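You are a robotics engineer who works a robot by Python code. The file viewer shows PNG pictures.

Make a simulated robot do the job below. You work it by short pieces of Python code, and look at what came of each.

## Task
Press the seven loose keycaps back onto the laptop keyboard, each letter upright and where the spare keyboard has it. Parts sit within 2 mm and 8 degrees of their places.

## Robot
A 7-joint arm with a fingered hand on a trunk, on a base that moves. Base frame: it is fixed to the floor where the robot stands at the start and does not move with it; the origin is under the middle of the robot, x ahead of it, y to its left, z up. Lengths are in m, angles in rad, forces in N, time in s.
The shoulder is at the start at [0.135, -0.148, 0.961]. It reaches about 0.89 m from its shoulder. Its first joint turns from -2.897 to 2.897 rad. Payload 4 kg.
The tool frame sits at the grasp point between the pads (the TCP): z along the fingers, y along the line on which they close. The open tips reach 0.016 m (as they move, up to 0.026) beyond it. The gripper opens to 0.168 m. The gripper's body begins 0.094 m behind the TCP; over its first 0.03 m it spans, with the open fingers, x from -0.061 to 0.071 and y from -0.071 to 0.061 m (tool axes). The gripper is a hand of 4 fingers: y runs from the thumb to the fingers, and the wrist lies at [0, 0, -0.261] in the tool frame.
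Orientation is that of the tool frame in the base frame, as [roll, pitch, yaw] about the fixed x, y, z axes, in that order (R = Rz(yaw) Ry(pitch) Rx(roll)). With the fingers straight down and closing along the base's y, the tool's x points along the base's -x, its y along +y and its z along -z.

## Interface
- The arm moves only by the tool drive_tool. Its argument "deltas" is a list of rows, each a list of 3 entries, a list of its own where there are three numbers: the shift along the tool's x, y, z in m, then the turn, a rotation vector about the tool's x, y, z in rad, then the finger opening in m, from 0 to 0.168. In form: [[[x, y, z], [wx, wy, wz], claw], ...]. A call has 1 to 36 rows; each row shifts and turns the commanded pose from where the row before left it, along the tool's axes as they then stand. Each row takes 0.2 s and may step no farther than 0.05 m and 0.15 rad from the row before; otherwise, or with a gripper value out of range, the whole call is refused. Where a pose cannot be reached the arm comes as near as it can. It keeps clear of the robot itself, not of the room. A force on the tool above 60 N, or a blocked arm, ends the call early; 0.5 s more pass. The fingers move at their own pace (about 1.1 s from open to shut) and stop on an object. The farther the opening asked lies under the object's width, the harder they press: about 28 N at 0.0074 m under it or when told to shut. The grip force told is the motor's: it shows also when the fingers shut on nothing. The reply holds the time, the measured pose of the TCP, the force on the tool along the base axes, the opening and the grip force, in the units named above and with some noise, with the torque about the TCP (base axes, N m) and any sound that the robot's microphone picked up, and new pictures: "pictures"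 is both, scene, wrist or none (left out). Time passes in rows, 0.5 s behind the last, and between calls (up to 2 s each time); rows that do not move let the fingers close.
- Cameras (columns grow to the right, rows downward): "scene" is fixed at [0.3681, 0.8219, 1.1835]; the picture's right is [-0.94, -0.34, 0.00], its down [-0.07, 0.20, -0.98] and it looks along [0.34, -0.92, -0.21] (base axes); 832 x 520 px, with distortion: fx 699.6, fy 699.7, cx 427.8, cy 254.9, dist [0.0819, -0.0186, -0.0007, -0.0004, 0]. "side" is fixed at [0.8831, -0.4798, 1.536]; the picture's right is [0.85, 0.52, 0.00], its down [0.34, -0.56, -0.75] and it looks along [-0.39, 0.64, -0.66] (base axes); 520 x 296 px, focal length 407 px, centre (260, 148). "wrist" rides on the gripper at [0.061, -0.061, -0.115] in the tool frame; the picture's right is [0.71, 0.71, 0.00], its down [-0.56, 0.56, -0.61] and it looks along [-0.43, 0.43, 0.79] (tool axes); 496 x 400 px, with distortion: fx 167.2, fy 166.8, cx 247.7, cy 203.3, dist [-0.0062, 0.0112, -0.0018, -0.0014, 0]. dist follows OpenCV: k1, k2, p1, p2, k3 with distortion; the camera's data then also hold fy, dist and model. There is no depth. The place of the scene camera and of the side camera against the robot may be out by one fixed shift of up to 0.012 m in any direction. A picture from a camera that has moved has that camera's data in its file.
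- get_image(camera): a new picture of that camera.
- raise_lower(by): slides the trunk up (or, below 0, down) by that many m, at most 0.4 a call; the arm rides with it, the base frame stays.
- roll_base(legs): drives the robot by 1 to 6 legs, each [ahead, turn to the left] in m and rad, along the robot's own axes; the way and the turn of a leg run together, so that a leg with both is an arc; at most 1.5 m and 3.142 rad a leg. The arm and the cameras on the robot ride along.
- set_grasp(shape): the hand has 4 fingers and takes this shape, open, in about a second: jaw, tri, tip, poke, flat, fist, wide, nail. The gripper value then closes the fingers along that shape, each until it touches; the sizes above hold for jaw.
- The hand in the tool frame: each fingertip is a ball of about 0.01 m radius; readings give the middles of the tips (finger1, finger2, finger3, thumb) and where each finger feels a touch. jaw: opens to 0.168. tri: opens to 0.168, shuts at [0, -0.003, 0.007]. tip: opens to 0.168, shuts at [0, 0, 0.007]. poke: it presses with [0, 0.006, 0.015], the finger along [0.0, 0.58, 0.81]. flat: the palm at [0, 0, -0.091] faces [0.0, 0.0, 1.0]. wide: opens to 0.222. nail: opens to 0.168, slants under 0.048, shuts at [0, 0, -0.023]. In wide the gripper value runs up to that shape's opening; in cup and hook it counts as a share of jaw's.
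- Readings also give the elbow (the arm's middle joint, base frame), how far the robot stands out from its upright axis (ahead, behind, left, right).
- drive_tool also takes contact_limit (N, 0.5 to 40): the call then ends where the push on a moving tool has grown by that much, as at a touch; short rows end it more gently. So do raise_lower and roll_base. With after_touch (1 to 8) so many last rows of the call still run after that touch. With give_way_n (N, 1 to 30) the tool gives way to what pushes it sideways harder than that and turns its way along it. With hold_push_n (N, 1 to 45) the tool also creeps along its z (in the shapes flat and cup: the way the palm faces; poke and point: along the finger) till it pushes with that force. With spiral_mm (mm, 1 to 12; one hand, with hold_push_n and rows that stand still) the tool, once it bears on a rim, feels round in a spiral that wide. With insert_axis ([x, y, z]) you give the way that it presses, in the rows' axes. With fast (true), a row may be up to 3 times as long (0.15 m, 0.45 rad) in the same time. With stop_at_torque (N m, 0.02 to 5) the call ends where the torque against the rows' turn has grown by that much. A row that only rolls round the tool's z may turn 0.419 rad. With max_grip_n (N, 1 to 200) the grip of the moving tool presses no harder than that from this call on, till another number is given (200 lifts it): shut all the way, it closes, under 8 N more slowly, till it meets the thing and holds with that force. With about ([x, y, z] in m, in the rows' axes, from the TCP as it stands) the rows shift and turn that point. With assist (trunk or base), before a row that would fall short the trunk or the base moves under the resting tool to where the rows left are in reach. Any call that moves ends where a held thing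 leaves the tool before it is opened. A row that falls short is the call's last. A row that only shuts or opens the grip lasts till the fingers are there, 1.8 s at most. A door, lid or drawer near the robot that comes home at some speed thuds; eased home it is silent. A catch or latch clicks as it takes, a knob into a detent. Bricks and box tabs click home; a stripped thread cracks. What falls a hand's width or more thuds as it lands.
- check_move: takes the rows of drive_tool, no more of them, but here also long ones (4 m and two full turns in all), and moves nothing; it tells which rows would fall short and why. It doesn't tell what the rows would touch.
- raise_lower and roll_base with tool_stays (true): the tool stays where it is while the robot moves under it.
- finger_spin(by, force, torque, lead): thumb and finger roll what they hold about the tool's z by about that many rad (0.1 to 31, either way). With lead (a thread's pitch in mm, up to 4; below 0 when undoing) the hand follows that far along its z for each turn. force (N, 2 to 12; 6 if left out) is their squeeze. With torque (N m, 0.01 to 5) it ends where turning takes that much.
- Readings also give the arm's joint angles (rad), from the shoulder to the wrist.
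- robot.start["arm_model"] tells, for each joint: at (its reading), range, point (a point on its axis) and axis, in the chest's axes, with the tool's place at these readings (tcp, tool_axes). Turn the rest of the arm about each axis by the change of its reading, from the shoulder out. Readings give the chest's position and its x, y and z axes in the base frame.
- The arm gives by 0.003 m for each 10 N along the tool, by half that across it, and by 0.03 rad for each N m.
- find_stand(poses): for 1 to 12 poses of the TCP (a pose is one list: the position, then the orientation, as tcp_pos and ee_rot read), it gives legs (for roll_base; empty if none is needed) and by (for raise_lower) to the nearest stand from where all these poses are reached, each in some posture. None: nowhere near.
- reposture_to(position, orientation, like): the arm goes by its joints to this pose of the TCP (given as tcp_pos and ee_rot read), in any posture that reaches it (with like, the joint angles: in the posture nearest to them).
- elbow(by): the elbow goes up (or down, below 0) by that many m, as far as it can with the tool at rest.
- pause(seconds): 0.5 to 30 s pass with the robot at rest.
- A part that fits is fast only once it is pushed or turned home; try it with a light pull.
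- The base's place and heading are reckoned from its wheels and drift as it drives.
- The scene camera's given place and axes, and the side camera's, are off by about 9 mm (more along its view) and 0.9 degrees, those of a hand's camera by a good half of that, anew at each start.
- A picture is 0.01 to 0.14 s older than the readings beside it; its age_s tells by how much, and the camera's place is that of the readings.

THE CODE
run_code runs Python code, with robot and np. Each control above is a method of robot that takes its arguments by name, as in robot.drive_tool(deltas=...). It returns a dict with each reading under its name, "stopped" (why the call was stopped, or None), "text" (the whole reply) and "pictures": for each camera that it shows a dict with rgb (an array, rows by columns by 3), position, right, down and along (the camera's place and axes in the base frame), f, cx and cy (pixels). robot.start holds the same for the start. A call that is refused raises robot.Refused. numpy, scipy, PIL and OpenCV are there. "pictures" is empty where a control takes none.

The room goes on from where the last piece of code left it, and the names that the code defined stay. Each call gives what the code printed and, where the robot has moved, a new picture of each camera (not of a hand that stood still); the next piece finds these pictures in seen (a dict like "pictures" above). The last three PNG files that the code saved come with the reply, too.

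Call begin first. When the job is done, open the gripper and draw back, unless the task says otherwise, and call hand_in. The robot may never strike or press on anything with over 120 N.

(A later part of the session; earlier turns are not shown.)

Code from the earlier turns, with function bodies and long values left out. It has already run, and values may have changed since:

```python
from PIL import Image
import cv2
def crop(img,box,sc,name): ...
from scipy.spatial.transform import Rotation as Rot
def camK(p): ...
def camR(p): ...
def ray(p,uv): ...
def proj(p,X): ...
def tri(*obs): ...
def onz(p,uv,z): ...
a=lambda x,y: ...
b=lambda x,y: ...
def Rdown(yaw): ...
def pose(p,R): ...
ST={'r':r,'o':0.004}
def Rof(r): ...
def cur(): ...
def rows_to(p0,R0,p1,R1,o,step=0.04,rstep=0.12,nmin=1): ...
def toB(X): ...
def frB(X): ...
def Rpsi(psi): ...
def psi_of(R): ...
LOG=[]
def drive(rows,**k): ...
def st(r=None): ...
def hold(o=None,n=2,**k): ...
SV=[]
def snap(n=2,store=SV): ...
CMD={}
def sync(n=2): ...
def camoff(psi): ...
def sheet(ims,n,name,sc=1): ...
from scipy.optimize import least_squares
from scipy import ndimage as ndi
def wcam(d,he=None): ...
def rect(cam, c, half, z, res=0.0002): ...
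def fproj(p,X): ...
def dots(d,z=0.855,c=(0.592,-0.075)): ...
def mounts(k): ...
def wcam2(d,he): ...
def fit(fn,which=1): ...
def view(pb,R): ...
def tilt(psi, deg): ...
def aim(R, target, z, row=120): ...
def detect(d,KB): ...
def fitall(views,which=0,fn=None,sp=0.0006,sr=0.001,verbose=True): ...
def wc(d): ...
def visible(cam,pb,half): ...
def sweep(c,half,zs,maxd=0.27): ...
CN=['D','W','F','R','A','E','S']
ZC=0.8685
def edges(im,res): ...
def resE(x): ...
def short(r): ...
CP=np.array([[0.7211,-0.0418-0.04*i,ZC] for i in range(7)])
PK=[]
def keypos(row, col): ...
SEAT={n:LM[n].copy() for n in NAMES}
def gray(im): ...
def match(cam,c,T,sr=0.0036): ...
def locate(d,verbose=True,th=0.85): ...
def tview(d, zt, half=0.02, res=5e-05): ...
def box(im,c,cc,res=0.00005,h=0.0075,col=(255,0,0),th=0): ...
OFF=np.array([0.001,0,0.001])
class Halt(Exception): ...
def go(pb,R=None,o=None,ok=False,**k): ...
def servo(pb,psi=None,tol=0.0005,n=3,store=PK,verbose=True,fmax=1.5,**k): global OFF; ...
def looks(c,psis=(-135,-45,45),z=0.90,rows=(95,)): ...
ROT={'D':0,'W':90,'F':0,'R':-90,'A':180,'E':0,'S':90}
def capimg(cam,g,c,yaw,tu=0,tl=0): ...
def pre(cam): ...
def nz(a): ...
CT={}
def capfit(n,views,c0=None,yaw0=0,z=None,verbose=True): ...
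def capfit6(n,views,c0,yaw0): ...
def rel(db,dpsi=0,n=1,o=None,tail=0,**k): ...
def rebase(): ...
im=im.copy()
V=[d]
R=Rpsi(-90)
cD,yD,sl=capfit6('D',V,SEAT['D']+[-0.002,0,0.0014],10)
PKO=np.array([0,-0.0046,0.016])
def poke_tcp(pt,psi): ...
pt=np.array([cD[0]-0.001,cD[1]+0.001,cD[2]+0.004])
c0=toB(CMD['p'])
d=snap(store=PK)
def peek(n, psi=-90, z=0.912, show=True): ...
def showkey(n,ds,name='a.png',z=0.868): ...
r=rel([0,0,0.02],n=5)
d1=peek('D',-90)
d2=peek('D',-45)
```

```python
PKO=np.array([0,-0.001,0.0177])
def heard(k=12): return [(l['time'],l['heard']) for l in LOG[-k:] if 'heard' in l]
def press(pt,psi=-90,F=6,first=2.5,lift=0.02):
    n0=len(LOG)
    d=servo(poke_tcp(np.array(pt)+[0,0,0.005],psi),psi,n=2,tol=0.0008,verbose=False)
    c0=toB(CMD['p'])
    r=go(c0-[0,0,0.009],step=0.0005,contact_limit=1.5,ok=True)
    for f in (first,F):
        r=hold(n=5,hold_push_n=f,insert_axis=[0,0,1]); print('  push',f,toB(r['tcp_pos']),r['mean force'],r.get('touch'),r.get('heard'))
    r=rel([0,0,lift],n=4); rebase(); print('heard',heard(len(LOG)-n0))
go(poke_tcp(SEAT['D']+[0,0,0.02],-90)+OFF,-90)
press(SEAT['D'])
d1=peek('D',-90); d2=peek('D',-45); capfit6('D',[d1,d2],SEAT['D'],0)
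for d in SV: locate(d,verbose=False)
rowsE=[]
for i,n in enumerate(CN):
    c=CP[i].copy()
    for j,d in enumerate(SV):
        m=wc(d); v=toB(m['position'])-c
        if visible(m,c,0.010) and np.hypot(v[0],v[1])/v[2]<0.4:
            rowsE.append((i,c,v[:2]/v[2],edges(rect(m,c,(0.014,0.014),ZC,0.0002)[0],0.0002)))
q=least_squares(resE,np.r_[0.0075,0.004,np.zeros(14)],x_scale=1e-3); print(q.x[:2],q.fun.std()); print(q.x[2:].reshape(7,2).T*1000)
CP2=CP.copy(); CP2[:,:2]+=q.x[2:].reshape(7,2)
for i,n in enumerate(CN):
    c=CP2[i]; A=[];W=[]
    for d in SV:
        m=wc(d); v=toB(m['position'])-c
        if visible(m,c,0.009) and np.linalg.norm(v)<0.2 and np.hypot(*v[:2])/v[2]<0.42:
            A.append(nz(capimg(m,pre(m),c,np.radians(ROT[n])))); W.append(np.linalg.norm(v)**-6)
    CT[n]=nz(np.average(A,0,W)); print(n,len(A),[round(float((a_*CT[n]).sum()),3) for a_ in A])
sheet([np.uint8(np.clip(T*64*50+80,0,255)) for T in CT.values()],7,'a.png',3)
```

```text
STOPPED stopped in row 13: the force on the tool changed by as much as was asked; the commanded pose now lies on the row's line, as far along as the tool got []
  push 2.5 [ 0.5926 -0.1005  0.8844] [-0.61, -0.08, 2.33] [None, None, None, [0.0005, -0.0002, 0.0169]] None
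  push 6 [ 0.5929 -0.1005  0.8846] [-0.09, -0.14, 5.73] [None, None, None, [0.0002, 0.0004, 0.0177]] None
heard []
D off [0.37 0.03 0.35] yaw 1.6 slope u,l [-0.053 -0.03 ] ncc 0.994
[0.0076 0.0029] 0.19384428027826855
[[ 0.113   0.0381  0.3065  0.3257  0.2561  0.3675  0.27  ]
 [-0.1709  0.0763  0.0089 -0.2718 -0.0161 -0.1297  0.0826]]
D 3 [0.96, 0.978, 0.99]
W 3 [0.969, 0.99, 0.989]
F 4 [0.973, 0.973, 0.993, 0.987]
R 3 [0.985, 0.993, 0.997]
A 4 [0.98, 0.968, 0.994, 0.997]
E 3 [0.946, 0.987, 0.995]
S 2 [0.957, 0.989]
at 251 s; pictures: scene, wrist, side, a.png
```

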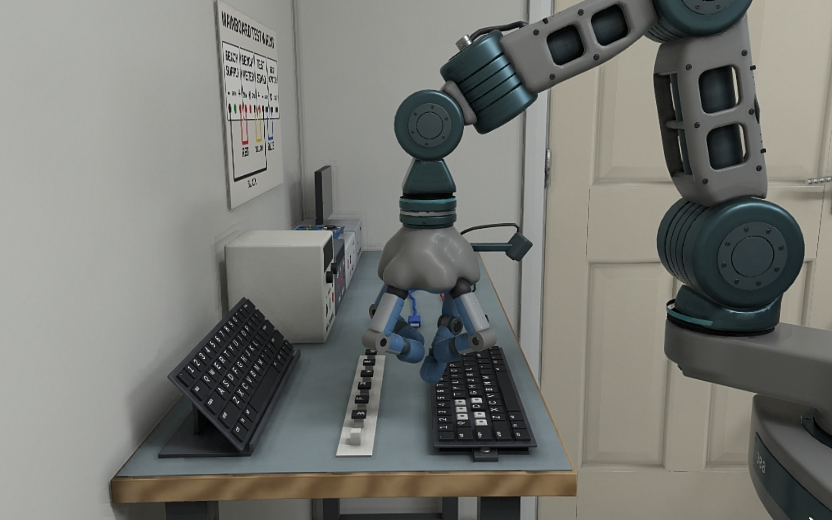

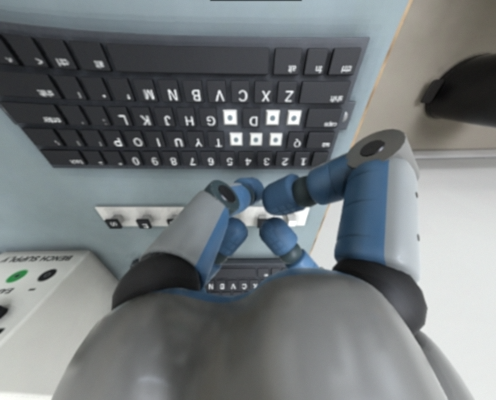

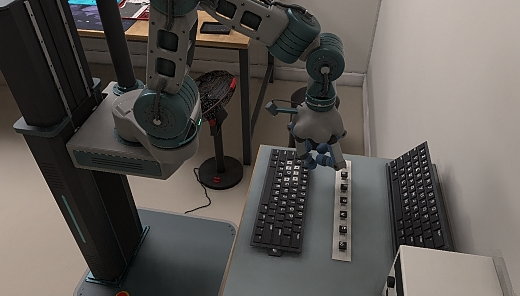

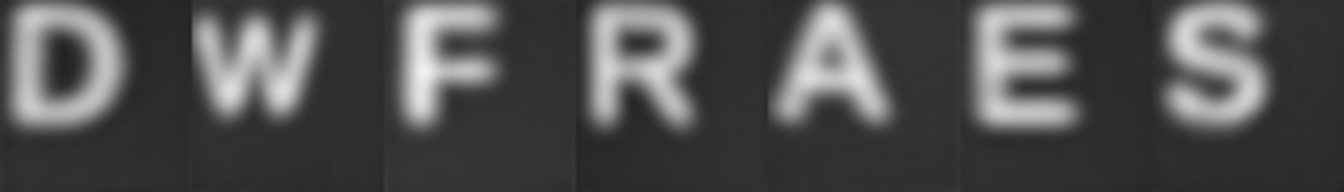

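```python
def inhand(n,d,zt,yaw0,verbose=True):
    # returns cap centre in tool frame and its yaw relative to psi
    cam=wc(d); g=pre(cam); rgb=cam['rgb'].astype(float)
    blue=ndi.binary_dilation((rgb[...,2]-rgb[...,0])>17,iterations=1).astype(float)
    c0=toB(d['pp']+d['RR'][:,2]*zt)
    x=np.zeros(3)+1e-3
    for it in range(3):
        cs=c0+[x[0]*1e-3,x[1]*1e-3,0]; y=np.radians(yaw0+5*x[2])
        m=capimg(cam,blue,cs,y)<0.3
        T=nz(ndi.gaussian_filter(CT[n],1.5)[m])
        f=lambda x:np.r_[nz(capimg(cam,g,c0+[x[0]*1e-3,x[1]*1e-3,0],np.radians(yaw0+5*x[2]))[m])-T,0.03*x[2]]
        q=least_squares(f,x); x=q.x
    c=c0+[x[0]*1e-3,x[1]*1e-3,0]; ct=d['RR'].T@(frB(c)-d['pp']); ncc=1-(q.fun**2).sum()/2
    if verbose: print('in hand',n,'tool mm',np.round(ct*1000,2),'yaw %.1f'%(yaw0+5*x[2]),'ncc %.3f'%ncc,'seen %.2f'%m.mean())
    return ct,yaw0+5*x[2],ncc,c
for d in PK:
    if d['r']['time']>155 and d['r']['time']<162: print(d['r']['time'],d['r']['opening'],end=' '); inhand('D',d,0.0097,0)
def approach(n,psi=-90,zt=0.008):
    i=CN.index(n); c=CP2[i]
    p=toB(CMD['p'])
    if p[2]<0.915: go([p[0],p[1],0.92])
    if ST['r']['shape']!='tip': ST['r']=robot.set_grasp(shape='tip')
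    go(np.array([c[0],c[1],0.92])+OFF,psi,0.027,max_grip_n=1.5)
    d=servo([c[0],c[1],0.893],psi,n=2,tol=0.0008)
    d=servo([c[0],c[1],ZC+zt],psi,n=3,tol=0.0005,step=0.004)
    z=toB(d['pp'])[2]-ZC; r=inhand(n,d,z,ROT[n]); print(d['r']['fingertips'])
    im,cc=tview(d,z); box(im,cc,r[3],th=np.radians(r[1])); Image.fromarray(im).save('a.png')
    return d
d=approach('F')
```

```text
155.8 0.0243 in hand D tool mm [ 0.56 -0.26  9.7 ] yaw -0.7 ncc 0.985 seen 1.00
156.7 0.0243 in hand D tool mm [0.01 0.38 9.7 ] yaw 0.4 ncc 0.983 seen 1.00
158.6 0.0105 in hand D tool mm [0.12 0.62 9.7 ] yaw 0.6 ncc 0.978 seen 0.59
161.4 0.0106 in hand D tool mm [0.35 0.29 9.7 ] yaw -1.4 ncc 0.973 seen 0.60
  servo [ 0.7238 -0.1224  0.8934] err mm [-2.3508  0.643  -0.4417] psi -90.00 F [-0.07, -0.25, 0.11] 0.0302 None
  servo [ 0.7208 -0.1214  0.8924] err mm [ 0.5859 -0.4276  0.5898] psi -90.00 F [0.22, -0.51, 0.07] 0.0302 None
  servo [ 0.7187 -0.1212  0.875 ] err mm [ 2.7349 -0.5945  1.5326] psi -89.99 F [-0.07, -0.22, 0.0] 0.0302 None
  servo [ 0.7207 -0.1213  0.8768] err mm [ 0.71   -0.5161 -0.2763] psi -90.00 F [-0.18, 0.17, 0.16] 0.0302 None
  servo [ 0.7222 -0.1224  0.8767] err mm [-0.8107  0.5948 -0.2098] psi -90.00 F [0.22, 0.58, 0.26] 0.0302 None
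in hand F tool mm [ 0.6  -0.69  8.22] yaw -0.1 ncc 0.986 seen 1.00
[[0.12, -0.0002, -0.0091], [0.0001, 0.0229, 0.006], [-0.1207, 0.0, -0.0107], [-0.0002, -0.0221, 0.0057]]
at 262 s; pictures: scene, wrist, side, a.png
```

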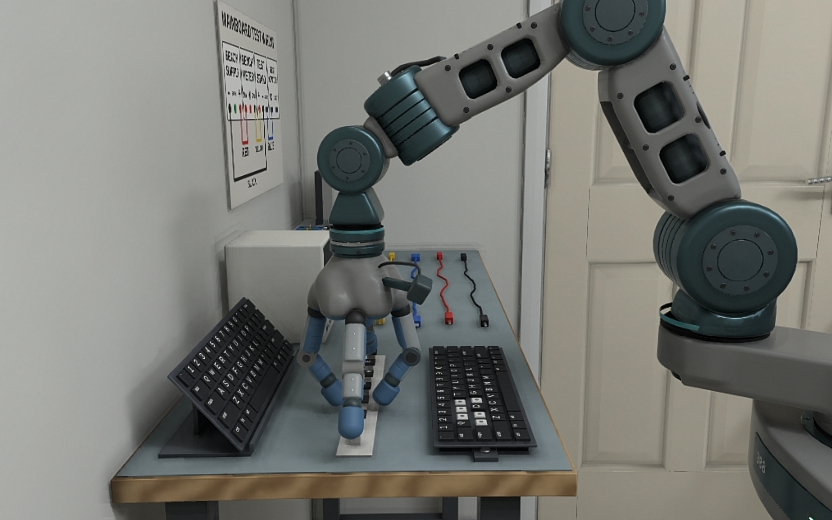

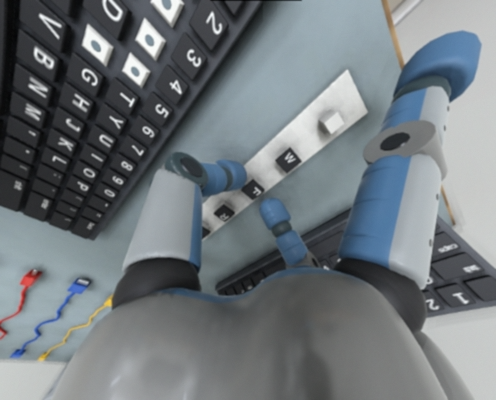

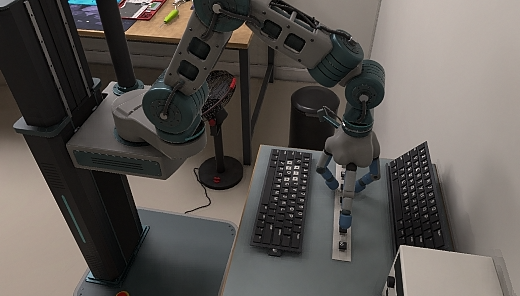

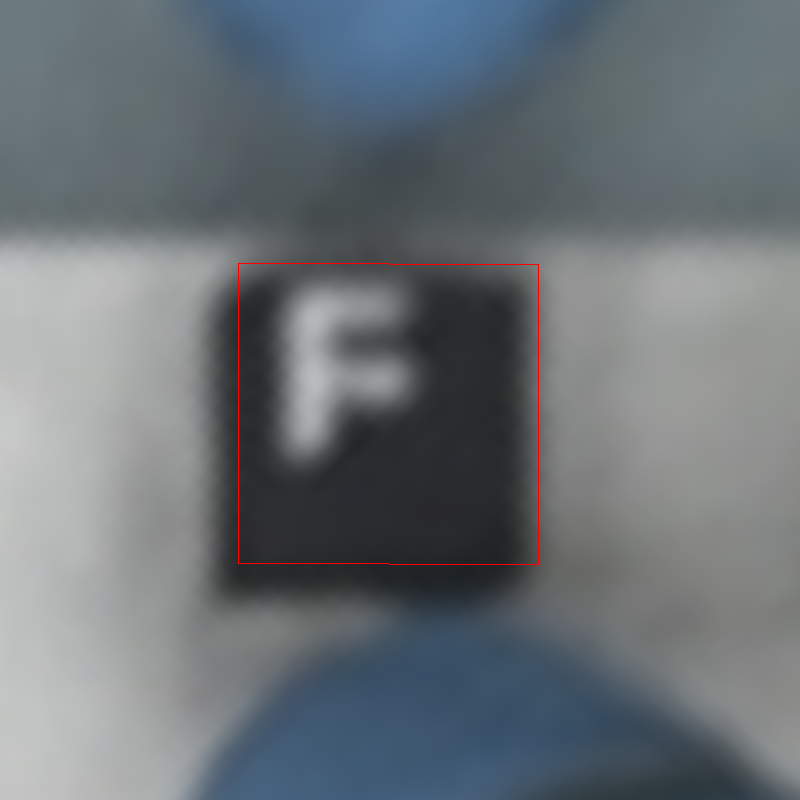

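```python
print(OFF,toB(CMD['p']))
def watch(n=5):
    for i in range(n):
        d=snap(n=1,store=[]); p=locate(d,verbose=False); print(d['r']['time'],np.round((p-toB(CMD['p']))*1000,2),np.round((toB(d['p'])-toB(CMD['p']))*1000,1))
watch(3)
c0=toB(CMD['p'])
for dv,stp in [([0,0,0.02],0.005),([0,0,0.003],0.005),([-0.03,0,0.02],0.02),([0,0,0.02],0.02),([0,0,0],0.005)]:
    print(dv); go(c0+dv,step=stp); watch(5)
```

```text
[-0.002  -0.0001  0.0009] [ 0.7195 -0.1219  0.8774]
262.3 [ 2.78 -0.5  -0.63] [ 2.  -0.8 -1. ]
262.6 [ 2.78 -0.5  -0.62] [ 2.  -0.8 -1. ]
262.9 [ 2.77 -0.49 -0.63] [ 2.  -0.8 -1. ]
[0, 0, 0.02]
264.6 [ 2.03 -0.66 -0.74] [ 1.4 -2.  -0.8]
264.9 [ 2.   -0.7  -0.84] [ 1.4 -2.  -0.8]
265.2 [ 2.03 -0.71 -0.9 ] [ 1.4 -2.  -0.9]
265.5 [ 2.06 -0.69 -0.89] [ 1.4 -2.  -0.9]
265.8 [ 2.04 -0.69 -0.89] [ 1.4 -2.  -0.9]
[0, 0, 0.003]
267.3 [ 1.95  1.56 -0.9 ] [ 1.5  1.3 -1.4]
267.6 [ 1.95  1.54 -0.84] [ 1.5  1.2 -1.3]
267.9 [ 1.97  1.53 -0.83] [ 1.5  1.2 -1.3]
268.2 [ 1.97  1.55 -0.83] [ 1.5  1.2 -1.3]
268.5 [ 1.96  1.53 -0.83] [ 1.5  1.2 -1.3]
[-0.03, 0, 0.02]
269.7 [ 3.19  0.88 -2.14] [ 3.2  0.4 -2.3]
270.0 [ 3.08  0.77 -2.19] [ 3.1  0.4 -2.3]
270.3 [ 3.11  0.73 -2.24] [ 3.1  0.3 -2.3]
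270.6 [ 3.13  0.75 -2.24] [ 3.1  0.4 -2.3]
270.9 [ 3.13  0.75 -2.23] [ 3.1  0.4 -2.3]
[0, 0, 0.02]
272.0 [ 3.   -0.85 -3.13] [ 2.  -1.2 -3.1]
272.3 [ 2.94 -0.89 -3.15] [ 1.9 -1.2 -3.1]
272.6 [ 2.93 -0.97 -3.2 ] [ 1.8 -1.3 -3.1]
272.9 [ 2.93 -0.94 -3.17] [ 1.8 -1.3 -3. ]
273.2 [ 2.94 -0.95 -3.18] [ 1.9 -1.2 -3. ]
[0, 0, 0]
274.8 [ 3.2   0.49 -1.5 ] [ 4.4 -1.  -0.2]
275.1 [ 3.31  0.44 -1.49] [ 4.5 -1.1 -0.2]
275.4 [ 3.33  0.45 -1.47] [ 4.5 -1.1 -0.1]
275.7 [ 3.33  0.47 -1.47] [ 4.5 -1.1 -0.1]
276.0 [ 3.33  0.46 -1.48] [ 4.5 -1.1 -0.1]
at 276 s; pictures: scene, wrist, side
```

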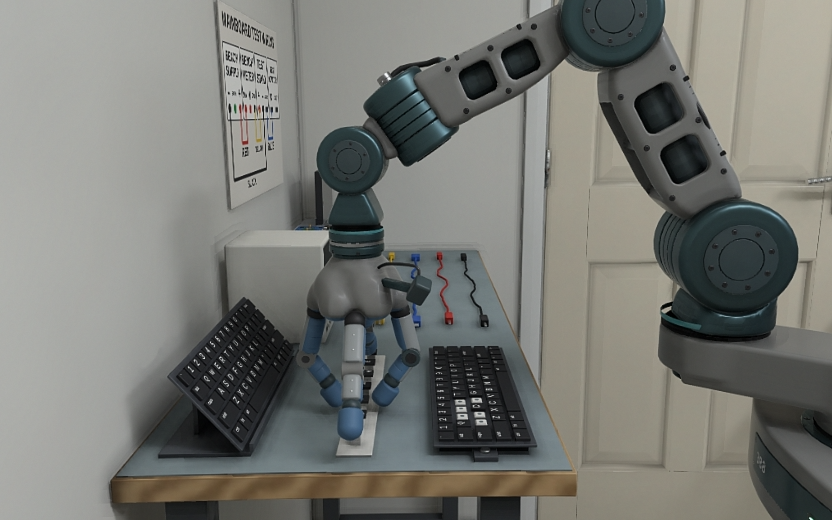

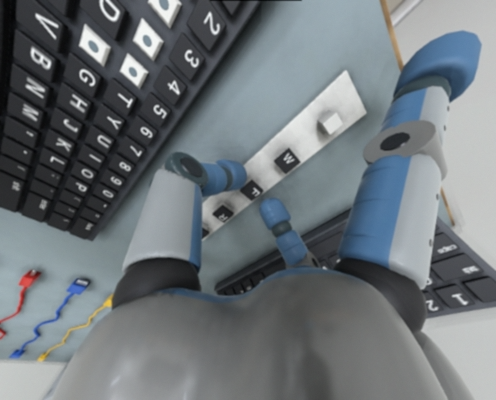

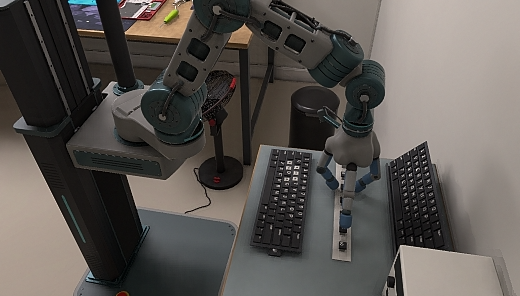

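```python
def servo(pb,psi=None,tol=0.0005,n=3,store=PK,verbose=True,fmax=1.5,tolz=None,**k):
    global OFF
    pb=np.array(pb,float); tolz=tolz or tol
    for i in range(n):
        r=go(pb+OFF,psi,**k)
        d=snap(n=1,store=store); p=locate(d,verbose=False); e=pb-p; F=d['r']['mean force']
        if verbose: print('  servo',p,'err mm',np.round(e*1000,2),'psi %.2f'%psi_of(d['RR']),'F',F,d['r']['opening'],d['r'].get('touch') or '')
        if d['r']['stopped'] or np.linalg.norm(F)>fmax: raise Halt('force/stop %s %s'%(F,d['r']['stopped']))
        if np.abs(e[:2]).max()<tol and abs(e[2])<tolz: break
        if i<n-1: OFF=OFF+np.clip(e,-0.003,0.003)*0.6
    return d
def held(r):
    return r['opening']>0.007
def tz(r):
    t=r.get('touch') or [None]*4
    return [x[2] for x in t if x is not None]
G={}
def grip(n,psi=-90):
    d=PK[-1]
    r=hold(0.0,1,max_grip_n=1.5)
    d=snap(n=1,store=PK); p=locate(d,verbose=False); G['zt']=p[2]-ZC; G['yaw0']=ROT[n]; G['psi']=psi
    print('gripped',d['r']['opening'],d['r'].get('touch'),d['r']['fingertips']); assert held(d['r'])
    inhand(n,d,G['zt'],ROT[n])
    c0=toB(CMD['p']); go(c0+[0,0,0.006],step=0.003); r=go(c0+[0,0,0.022],step=0.008)
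    d=snap(n=1,store=PK); locate(d,verbose=False); print('lifted',d['r']['opening'],d['r'].get('touch')); assert held(d['r'])
    G['ct'],G['yaw'],ncc,_=inhand(n,d,G['zt'],ROT[n]); G['d']=d
    return ncc
ZP=0.8868
def carry(n,psi,nmax=7,tol=0.00045):
    global OFF
    yaw0=G['yaw0']+psi-G['psi']; yaw0=(yaw0+180)%360-180; assert abs(yaw0)<5
    tg=SEAT[n]-toB(Rpsi(psi)@G['ct']); tg[2]=0.897
    r=go(tg+OFF,psi,step=0.03,rstep=0.14); assert held(r)
    z=0.890
    for i in range(nmax):
        tg[2]=z
        r=go(tg+OFF,psi,step=0.004); d=snap(n=1,store=PK); p=locate(d,verbose=False); F=d['r']['mean force']
        if not held(d['r']) or np.linalg.norm(F)>2.5: raise Halt(d['r']['text'])
        ct,yw,ncc,c=inhand(n,d,G['zt'],yaw0,verbose=False)
        e=np.r_[(SEAT[n]-c)[:2],z-p[2]]
        print('  t',d['r']['time'],'z %.4f'%p[2],'err',np.round(e*1000,2),'ct',np.round(ct*1000,2),'yaw %.1f ncc %.3f'%(yw,ncc),'F',F,d['r']['opening'],tz(d['r']))
        if ncc<0.85: raise Halt('poor fit')
        if z==ZP and np.abs(e[:2]).max()<tol and abs(e[2])<0.0012: return d,c,yw,True
        OFF=OFF+np.clip(e,-0.003,0.003)*0.6; z=ZP
    return d,c,yw,False
d=servo([CP2[2,0],CP2[2,1],ZC+0.0078],-90,n=4,tol=0.0007,tolz=0.0005)
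grip('F')
d,c,yw,ok=carry('F',-90); print(ok)
im,cc=tview(d,G['zt']); box(im,cc,c,th=np.radians(yw)); Image.fromarray(im).save('a.png')
```

```text
servo [ 0.7228 -0.1214  0.8759] err mm [-1.39 -0.4   0.42] psi -89.97 F [0.04, -0.16, 0.05] 0.0302 
  servo [ 0.7218 -0.1214  0.8757] err mm [-0.42 -0.38  0.59] psi -89.98 F [0.15, 0.14, 0.1] 0.0302 
  servo [ 0.7219 -0.1214  0.8766] err mm [-0.44 -0.41 -0.3 ] psi -89.97 F [-0.14, -0.31, 0.15] 0.0302 
gripped 0.0108 [None, [0.0, 0.009, 0.0102], None, [0.0003, -0.007, 0.0088]] [[0.1202, -0.001, -0.0104], [0.0001, 0.0161, 0.0072], [-0.1205, 0.0005, -0.0096], [0.0003, -0.0152, 0.0063]]
in hand F tool mm [-0.27  0.85  8.19] yaw -0.2 ncc 0.983 seen 0.65
lifted 0.0108 [None, [-0.0005, 0.0088, 0.009], None, [-0.0001, -0.0066, 0.0089]]
in hand F tool mm [0.   0.65 8.2 ] yaw -0.8 ncc 0.985 seen 0.65
  t 284.2 z 0.8905 err [ 0.27  1.51 -0.53] ct [0.06 0.59 8.2 ] yaw 0.1 ncc 0.986 F [-0.14, -0.16, 0.29] 0.0109 [0.0096, 0.01]
  t 285.1 z 0.8874 err [-0.86  0.03 -0.57] ct [0.07 0.59 8.2 ] yaw 0.1 ncc 0.987 F [0.35, -0.33, -0.27] 0.0109 [0.0084, 0.0102]
  t 285.9 z 0.8872 err [ 0.15  0.51 -0.35] ct [0.06 0.59 8.2 ] yaw 0.2 ncc 0.986 F [-0.13, 0.21, 0.29] 0.0109 [0.0085, 0.0102]
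  t 286.5 z 0.8872 err [ 0.1   0.48 -0.43] ct [0.07 0.6  8.2 ] yaw 0.1 ncc 0.987 F [-0.12, 0.08, 0.34] 0.0109 [0.0088, 0.0103]
  t 287.2 z 0.8872 err [ 0.16 -0.56 -0.38] ct [0.06 0.59 8.2 ] yaw 0.2 ncc 0.985 F [-0.05, 0.27, 0.16] 0.0109 [0.0092, 0.0099]
  t 287.9 z 0.8861 err [ 0.2  -0.57  0.74] ct [0.06 0.59 8.2 ] yaw 0.3 ncc 0.987 F [-0.4, 0.31, -0.3] 0.0109 [0.0094, 0.0103]
  t 288.7 z 0.8871 err [-0.99  0.52 -0.32] ct [0.07 0.59 8.2 ] yaw 0.1 ncc 0.987 F [0.0, 0.16, 0.23] 0.0109 [0.009, 0.0103]
False
at 289 s; pictures: scene, wrist, side, a.png
```

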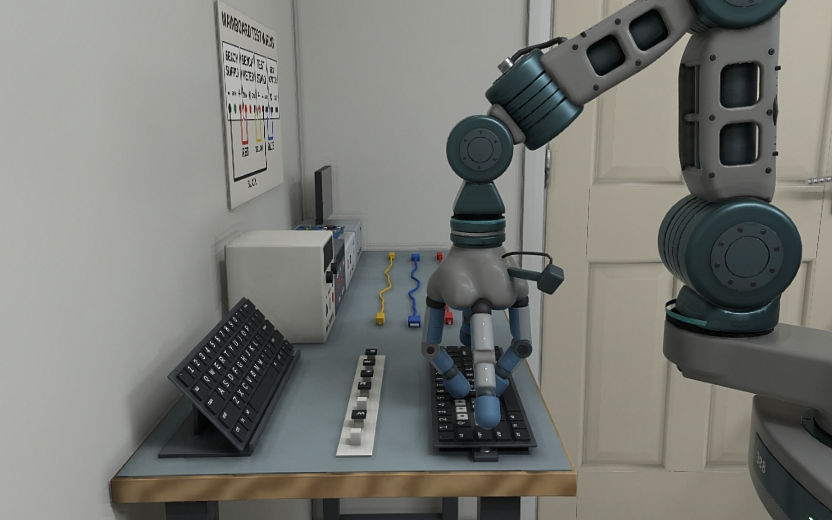

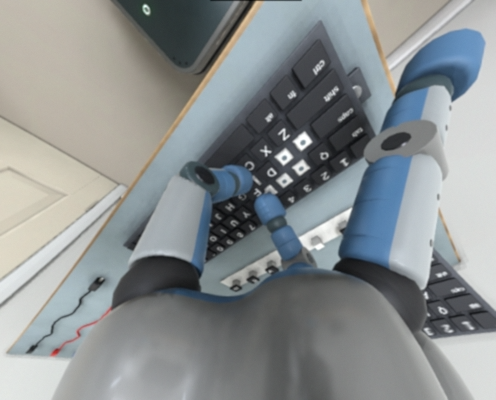

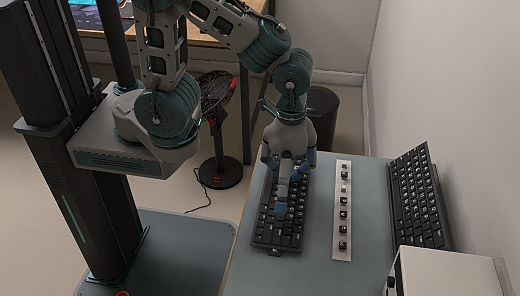

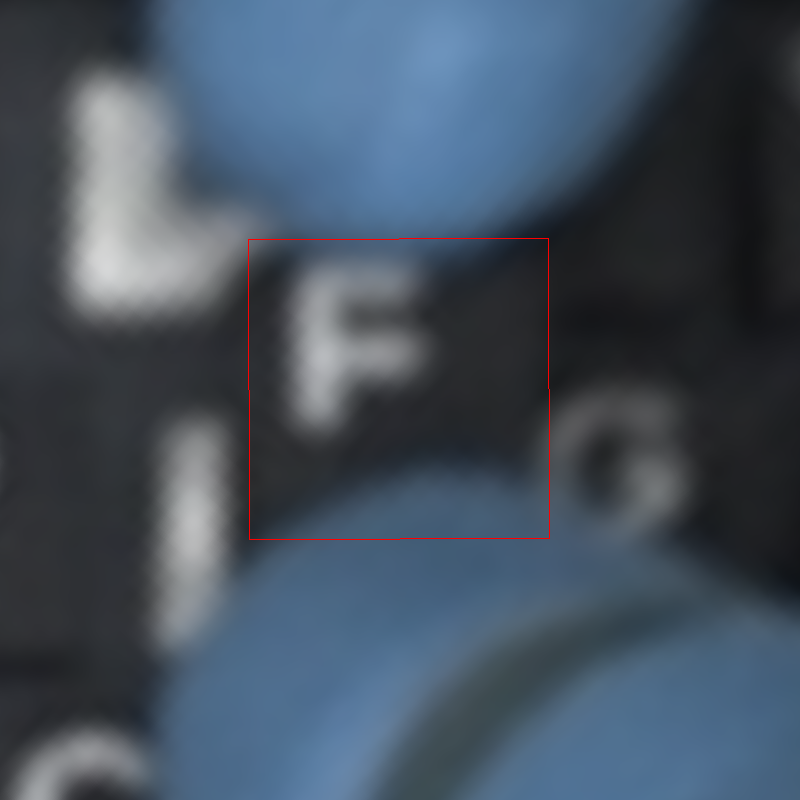

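```python
def trim(n,psi,nmax=8,tol=0.0006):
    global OFF
    for i in range(nmax):
        d=snap(n=1,store=PK) if i else PK[-1]
        p=locate(d,verbose=False); F=d['r']['mean force']
        if not held(d['r']) or np.linalg.norm(F)>2.5: raise Halt(d['r']['text'])
        ct,yw,ncc,c=inhand(n,d,G['zt'],0,verbose=False); e=np.r_[(SEAT[n]-c)[:2],ZP-p[2]]
        print('  t',d['r']['time'],'z %.4f'%p[2],'err',np.round(e*1000,2),'ct',np.round(ct*1000,2),'yaw %.1f ncc %.3f'%(yw,ncc),'F',F)
        if ncc<0.85: raise Halt('poor fit')
        if np.abs(e[:2]).max()<tol and abs(e[2])<0.0012: return True
        e[np.abs(e)<tol*0.8]=0
        dv=np.clip(e,-0.003,0.003)*0.5; OFF=OFF+dv; go(toB(CMD['p'])+dv)
    return False
def release(n):
    r=hold(0.021,1); d=snap(n=1,store=PK); p=locate(d,verbose=False); print('released',p,d['r']['opening'],r.get('heard'),d['r'].get('heard'))
    go(toB(CMD['p'])+[0,0,0.025],step=0.008)
def check(n,psi):
    hold(0.06,1)
    psi=max(min(psi,45),-180)
    p2=psi+45 if psi<=0 else psi-45
    ds=[peek(n,psi,0.908),peek(n,p2,0.908)]
    c,y,ncc=capfit(n,ds,verbose=False); out=capfit6(n,ds,c,y); showkey(n,ds); return out
ok=trim('F',-90)
if ok:
    release('F'); res=check('F',-90)
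```

```text
t 288.7 z 0.8871 err [-0.99  0.52 -0.32] ct [0.07 0.59 8.2 ] yaw 0.1 ncc 0.987 F [0.0, 0.16, 0.23]
  t 289.4 z 0.8868 err [ 0.12 -0.57 -0.04] ct [0.07 0.58 8.2 ] yaw 0.0 ncc 0.986 F [-0.42, -0.05, 0.01]
released [ 0.5904 -0.1186  0.8869] 0.0199 None None
F off [ 0.23  0.1  -0.56] yaw -1.1 slope u,l [-0.016  0.09 ] ncc 0.989
at 297 s; pictures: scene, wrist, side, a.png
```

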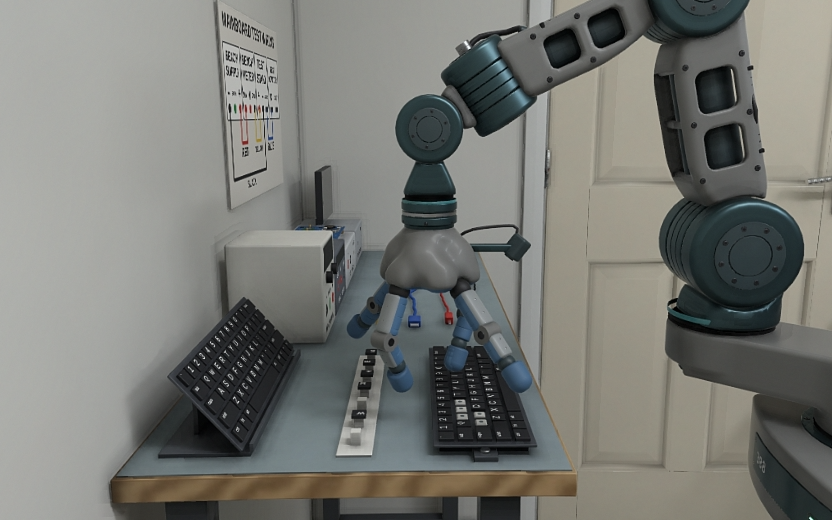

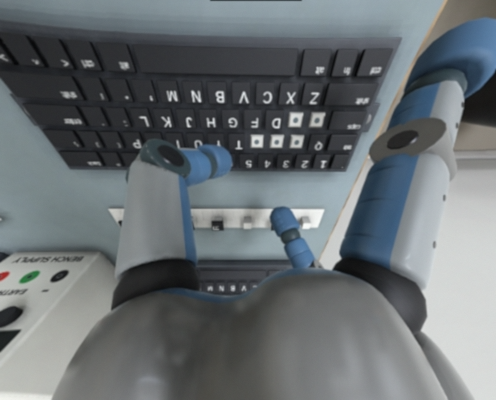

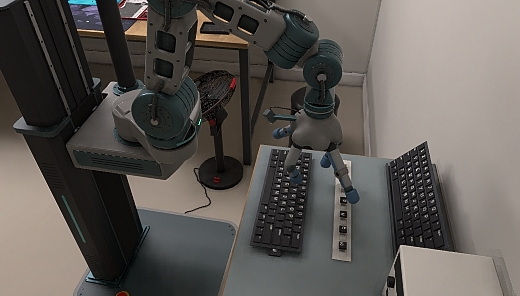

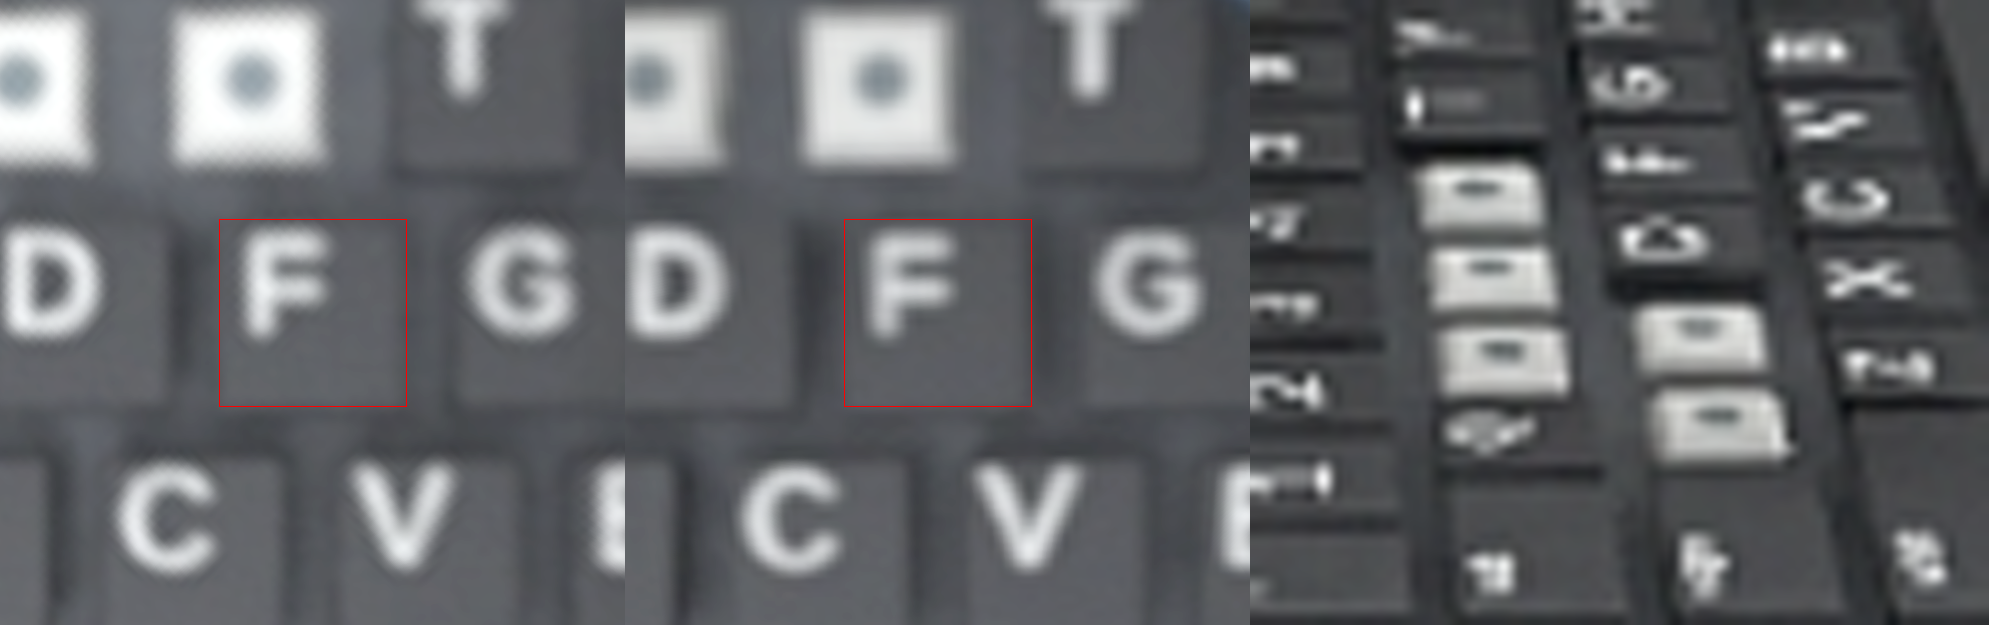

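```python
def pressn(n,F=6):
    p=toB(CMD['p']); go([p[0],p[1],max(p[2],0.92)])
    if ST['r']['shape']!='poke': ST['r']=robot.set_grasp(shape='poke'); hold(0.0,1,max_grip_n=200)
    go(poke_tcp(SEAT[n]+[0,0,0.022],-90)+OFF,-90)
    press(SEAT[n],F=F)
    ds=[peek(n,-90),peek(n,-45)]; capfit6(n,ds,SEAT[n],0); showkey(n,ds)
pressn('F')
```

```text
STOPPED stopped in row 14: the force on the tool changed by as much as was asked; the commanded pose now lies on the row's line, as far along as the tool got []
  push 2.5 [ 0.591  -0.1192  0.8855] [0.23, 0.01, 2.69] [None, None, None, [-0.0006, 0.0, 0.018]] None
  push 6 [ 0.5909 -0.1191  0.8857] [-0.05, -0.43, 5.24] [None, None, None, [-0.001, 0.0004, 0.018]] None
heard [(306.3, 'snap')]
F off [ 0.49 -0.11 -0.76] yaw -0.5 slope u,l [-0.001  0.166] ncc 0.993
at 314 s; pictures: scene, wrist, side, a.png
```

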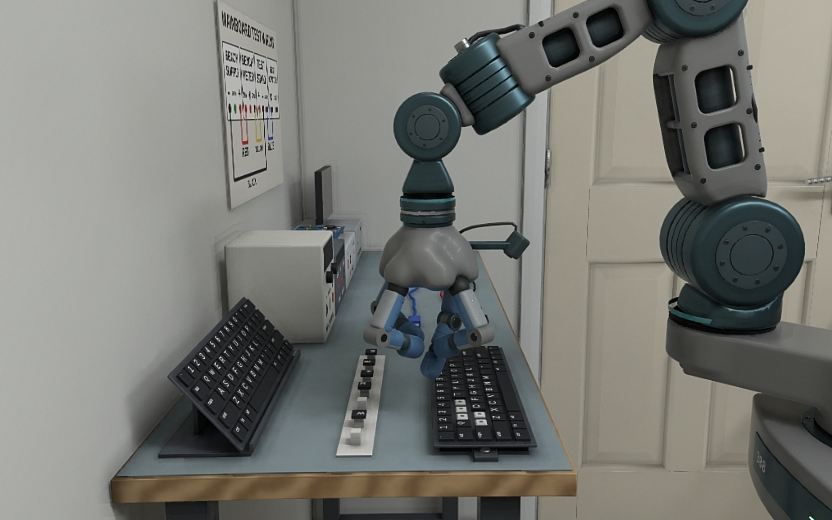

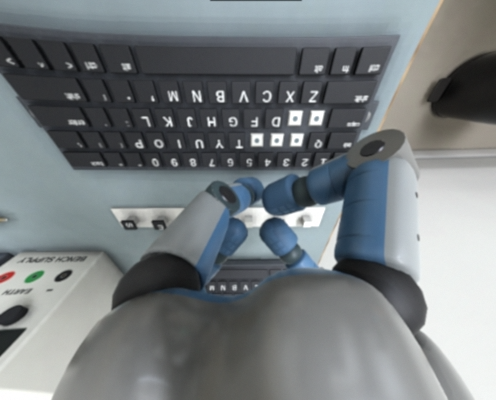

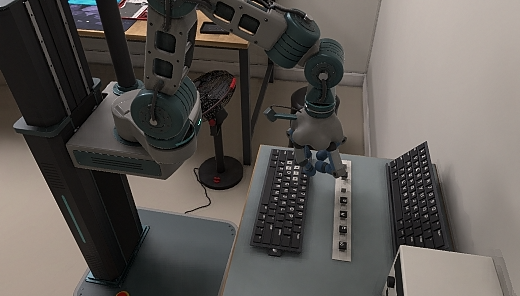

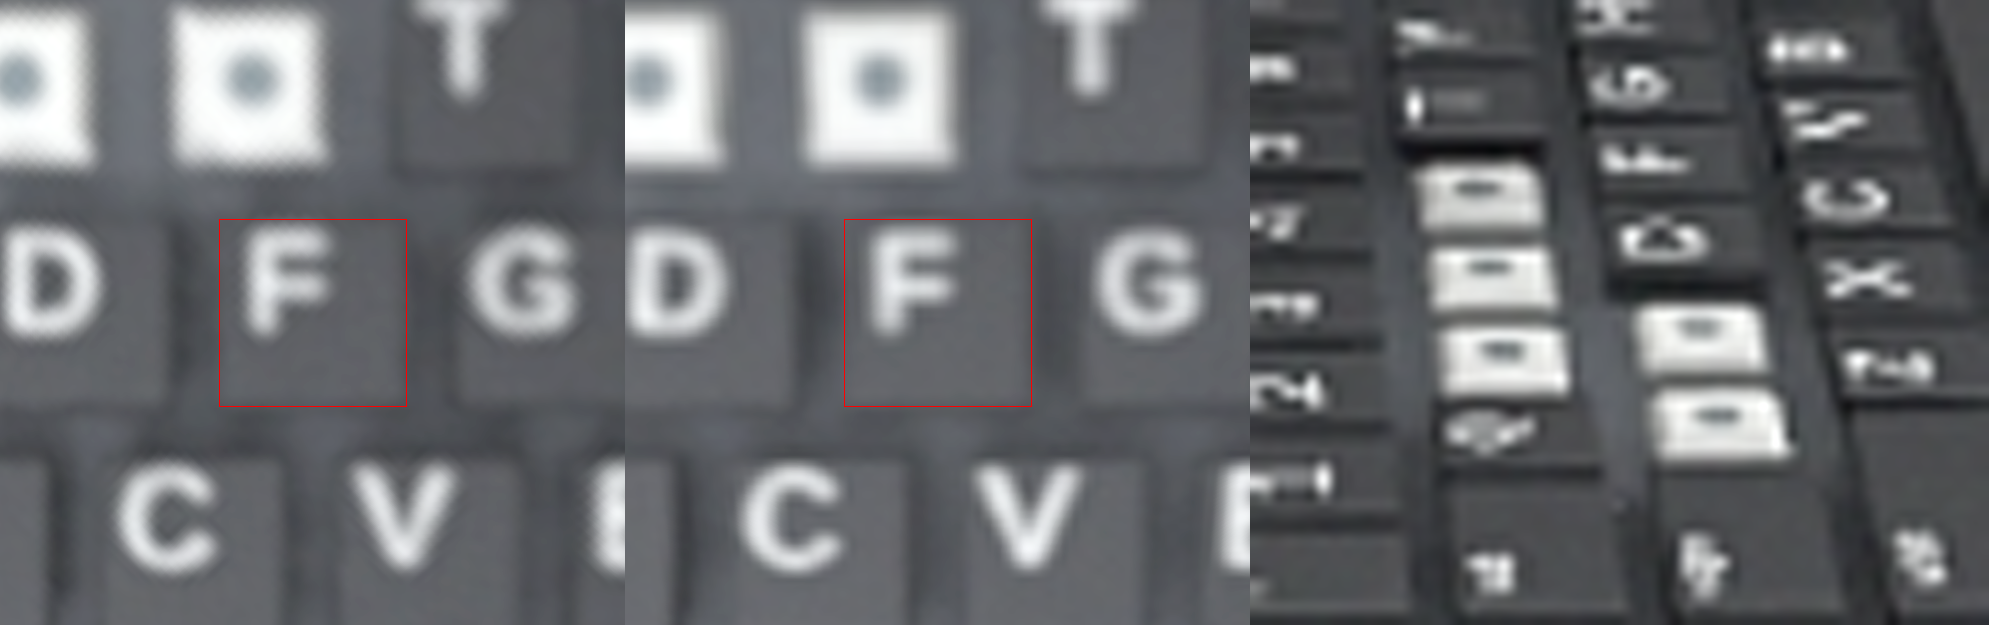

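```python
def approach(n,psi=-90,zt=0.0078):
    i=CN.index(n); c=CP2[i]
    p=toB(CMD['p'])
    if p[2]<0.92: go([p[0],p[1],0.925])
    if ST['r']['shape']!='tip': ST['r']=robot.set_grasp(shape='tip')
    hold(0.027,1,max_grip_n=1.5)
    go(np.array([c[0],c[1],0.92])+OFF,psi,0.027)
    d=servo([c[0],c[1],0.893],psi,n=2,tol=0.001)
    d=servo([c[0],c[1],ZC+zt],psi,n=6,tol=0.0008,tolz=0.0006,step=0.004)
    z=toB(d['pp'])[2]-ZC; r=inhand(n,d,z,ROT[n]); print(d['r']['fingertips'])
    im,cc=tview(d,z); box(im,cc,r[3],th=np.radians(r[1])); Image.fromarray(im).save('b.png')
    return z,r
def place(n,psi):
    d,c,yw,ok=carry(n,psi,nmax=2,tol=0.0006)
    ok=ok or trim(n,psi,nmax=10)
    if ok and abs(yw)<4: release(n); return check(n,psi)
    print('not released')
z,r=approach('E')
assert 0.0065<z<0.0086 and np.abs(r[0][:2]).max()<0.0015 and r[2]>0.9
grip('E'); res=place('E',-90)
```

```text
servo [ 0.723  -0.2427  0.8901] err mm [-1.52  0.72  2.94] psi -90.25 F [-0.18, -0.01, 0.36] 0.0299 
  servo [ 0.7219 -0.2427  0.8929] err mm [-0.42  0.78  0.09] psi -90.27 F [0.1, -0.78, -0.17] 0.0299 
  servo [ 0.7216 -0.2406  0.8776] err mm [-0.12 -1.28 -1.29] psi -90.26 F [-0.69, -0.16, 0.29] 0.0299 
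  servo [ 0.7215 -0.2423  0.8757] err mm [-0.01  0.37  0.62] psi -90.28 F [-0.17, -0.02, 0.06] 0.0299 
  servo [ 0.7215 -0.2422  0.8757] err mm [-0.01  0.27  0.61] psi -90.28 F [-0.01, -0.06, 0.16] 0.0299 
  servo [ 0.7215 -0.2422  0.8757] err mm [-0.01  0.27  0.61] psi -90.28 F [0.14, -0.15, 0.15] 0.0299 
  servo [ 0.7215 -0.2421  0.8775] err mm [-0.08  0.21 -1.19] psi -90.28 F [0.3, 0.08, 0.21] 0.0299 
  servo [ 0.7207 -0.2421  0.8768] err mm [ 0.73  0.14 -0.48] psi -90.25 F [-0.04, 0.23, 0.5] 0.0299 
in hand E tool mm [0.1  0.94 8.28] yaw -0.0 ncc 0.982 seen 1.00
[[0.1204, 0.0004, -0.0107], [-0.0005, 0.0239, 0.0058], [-0.1183, -0.0001, -0.0083], [0.0002, -0.0217, 0.0062]]
gripped 0.0122 [None, [0.0002, 0.0096, 0.008], None, [0.0006, -0.0062, 0.0071]] [[0.1193, 0.0003, -0.0083], [0.0003, 0.0181, 0.0069], [-0.1212, 0.0002, -0.0095], [-0.0011, -0.0144, 0.0069]]
in hand E tool mm [0.1  2.19 8.39] yaw -0.8 ncc 0.978 seen 0.67
lifted 0.0123 [None, [0.0, 0.0105, 0.0093], None, [-0.0003, -0.0054, 0.0092]]
in hand E tool mm [0.25 2.13 8.39] yaw -1.1 ncc 0.977 seen 0.65
  t 334.0 z 0.8894 err [ 1.16 -0.23  0.61] ct [0.39 2.04 8.39] yaw -0.3 ncc 0.978 F [-0.53, -0.8, 0.59] 0.0123 [0.0088, 0.0091]
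  t 334.8 z 0.8864 err [ 1.31 -0.21  0.45] ct [0.4  2.02 8.39] yaw -0.3 ncc 0.978 F [-0.23, 0.21, -0.15] 0.0123 [0.009, 0.0092]
  t 334.8 z 0.8864 err [ 1.31 -0.21  0.45] ct [0.4  2.02 8.39] yaw -0.3 ncc 0.978 F [-0.23, 0.21, -0.15]
  t 335.4 z 0.8864 err [ 1.12 -0.22  0.35] ct [0.4  2.03 8.39] yaw -0.3 ncc 0.978 F [-0.16, -0.07, -0.17]
  t 336.1 z 0.8874 err [ 0.   -0.21 -0.63] ct [0.4  2.03 8.39] yaw -0.4 ncc 0.978 F [0.25, 0.04, 0.14]
released [ 0.6079 -0.0955  0.8874] 0.0214 None None
E off [ 0.31  0.03 -0.37] yaw 0.1 slope u,l [0.018 0.124] ncc 0.995
at 343 s; pictures: scene, wrist, side, b.png, a.png
```

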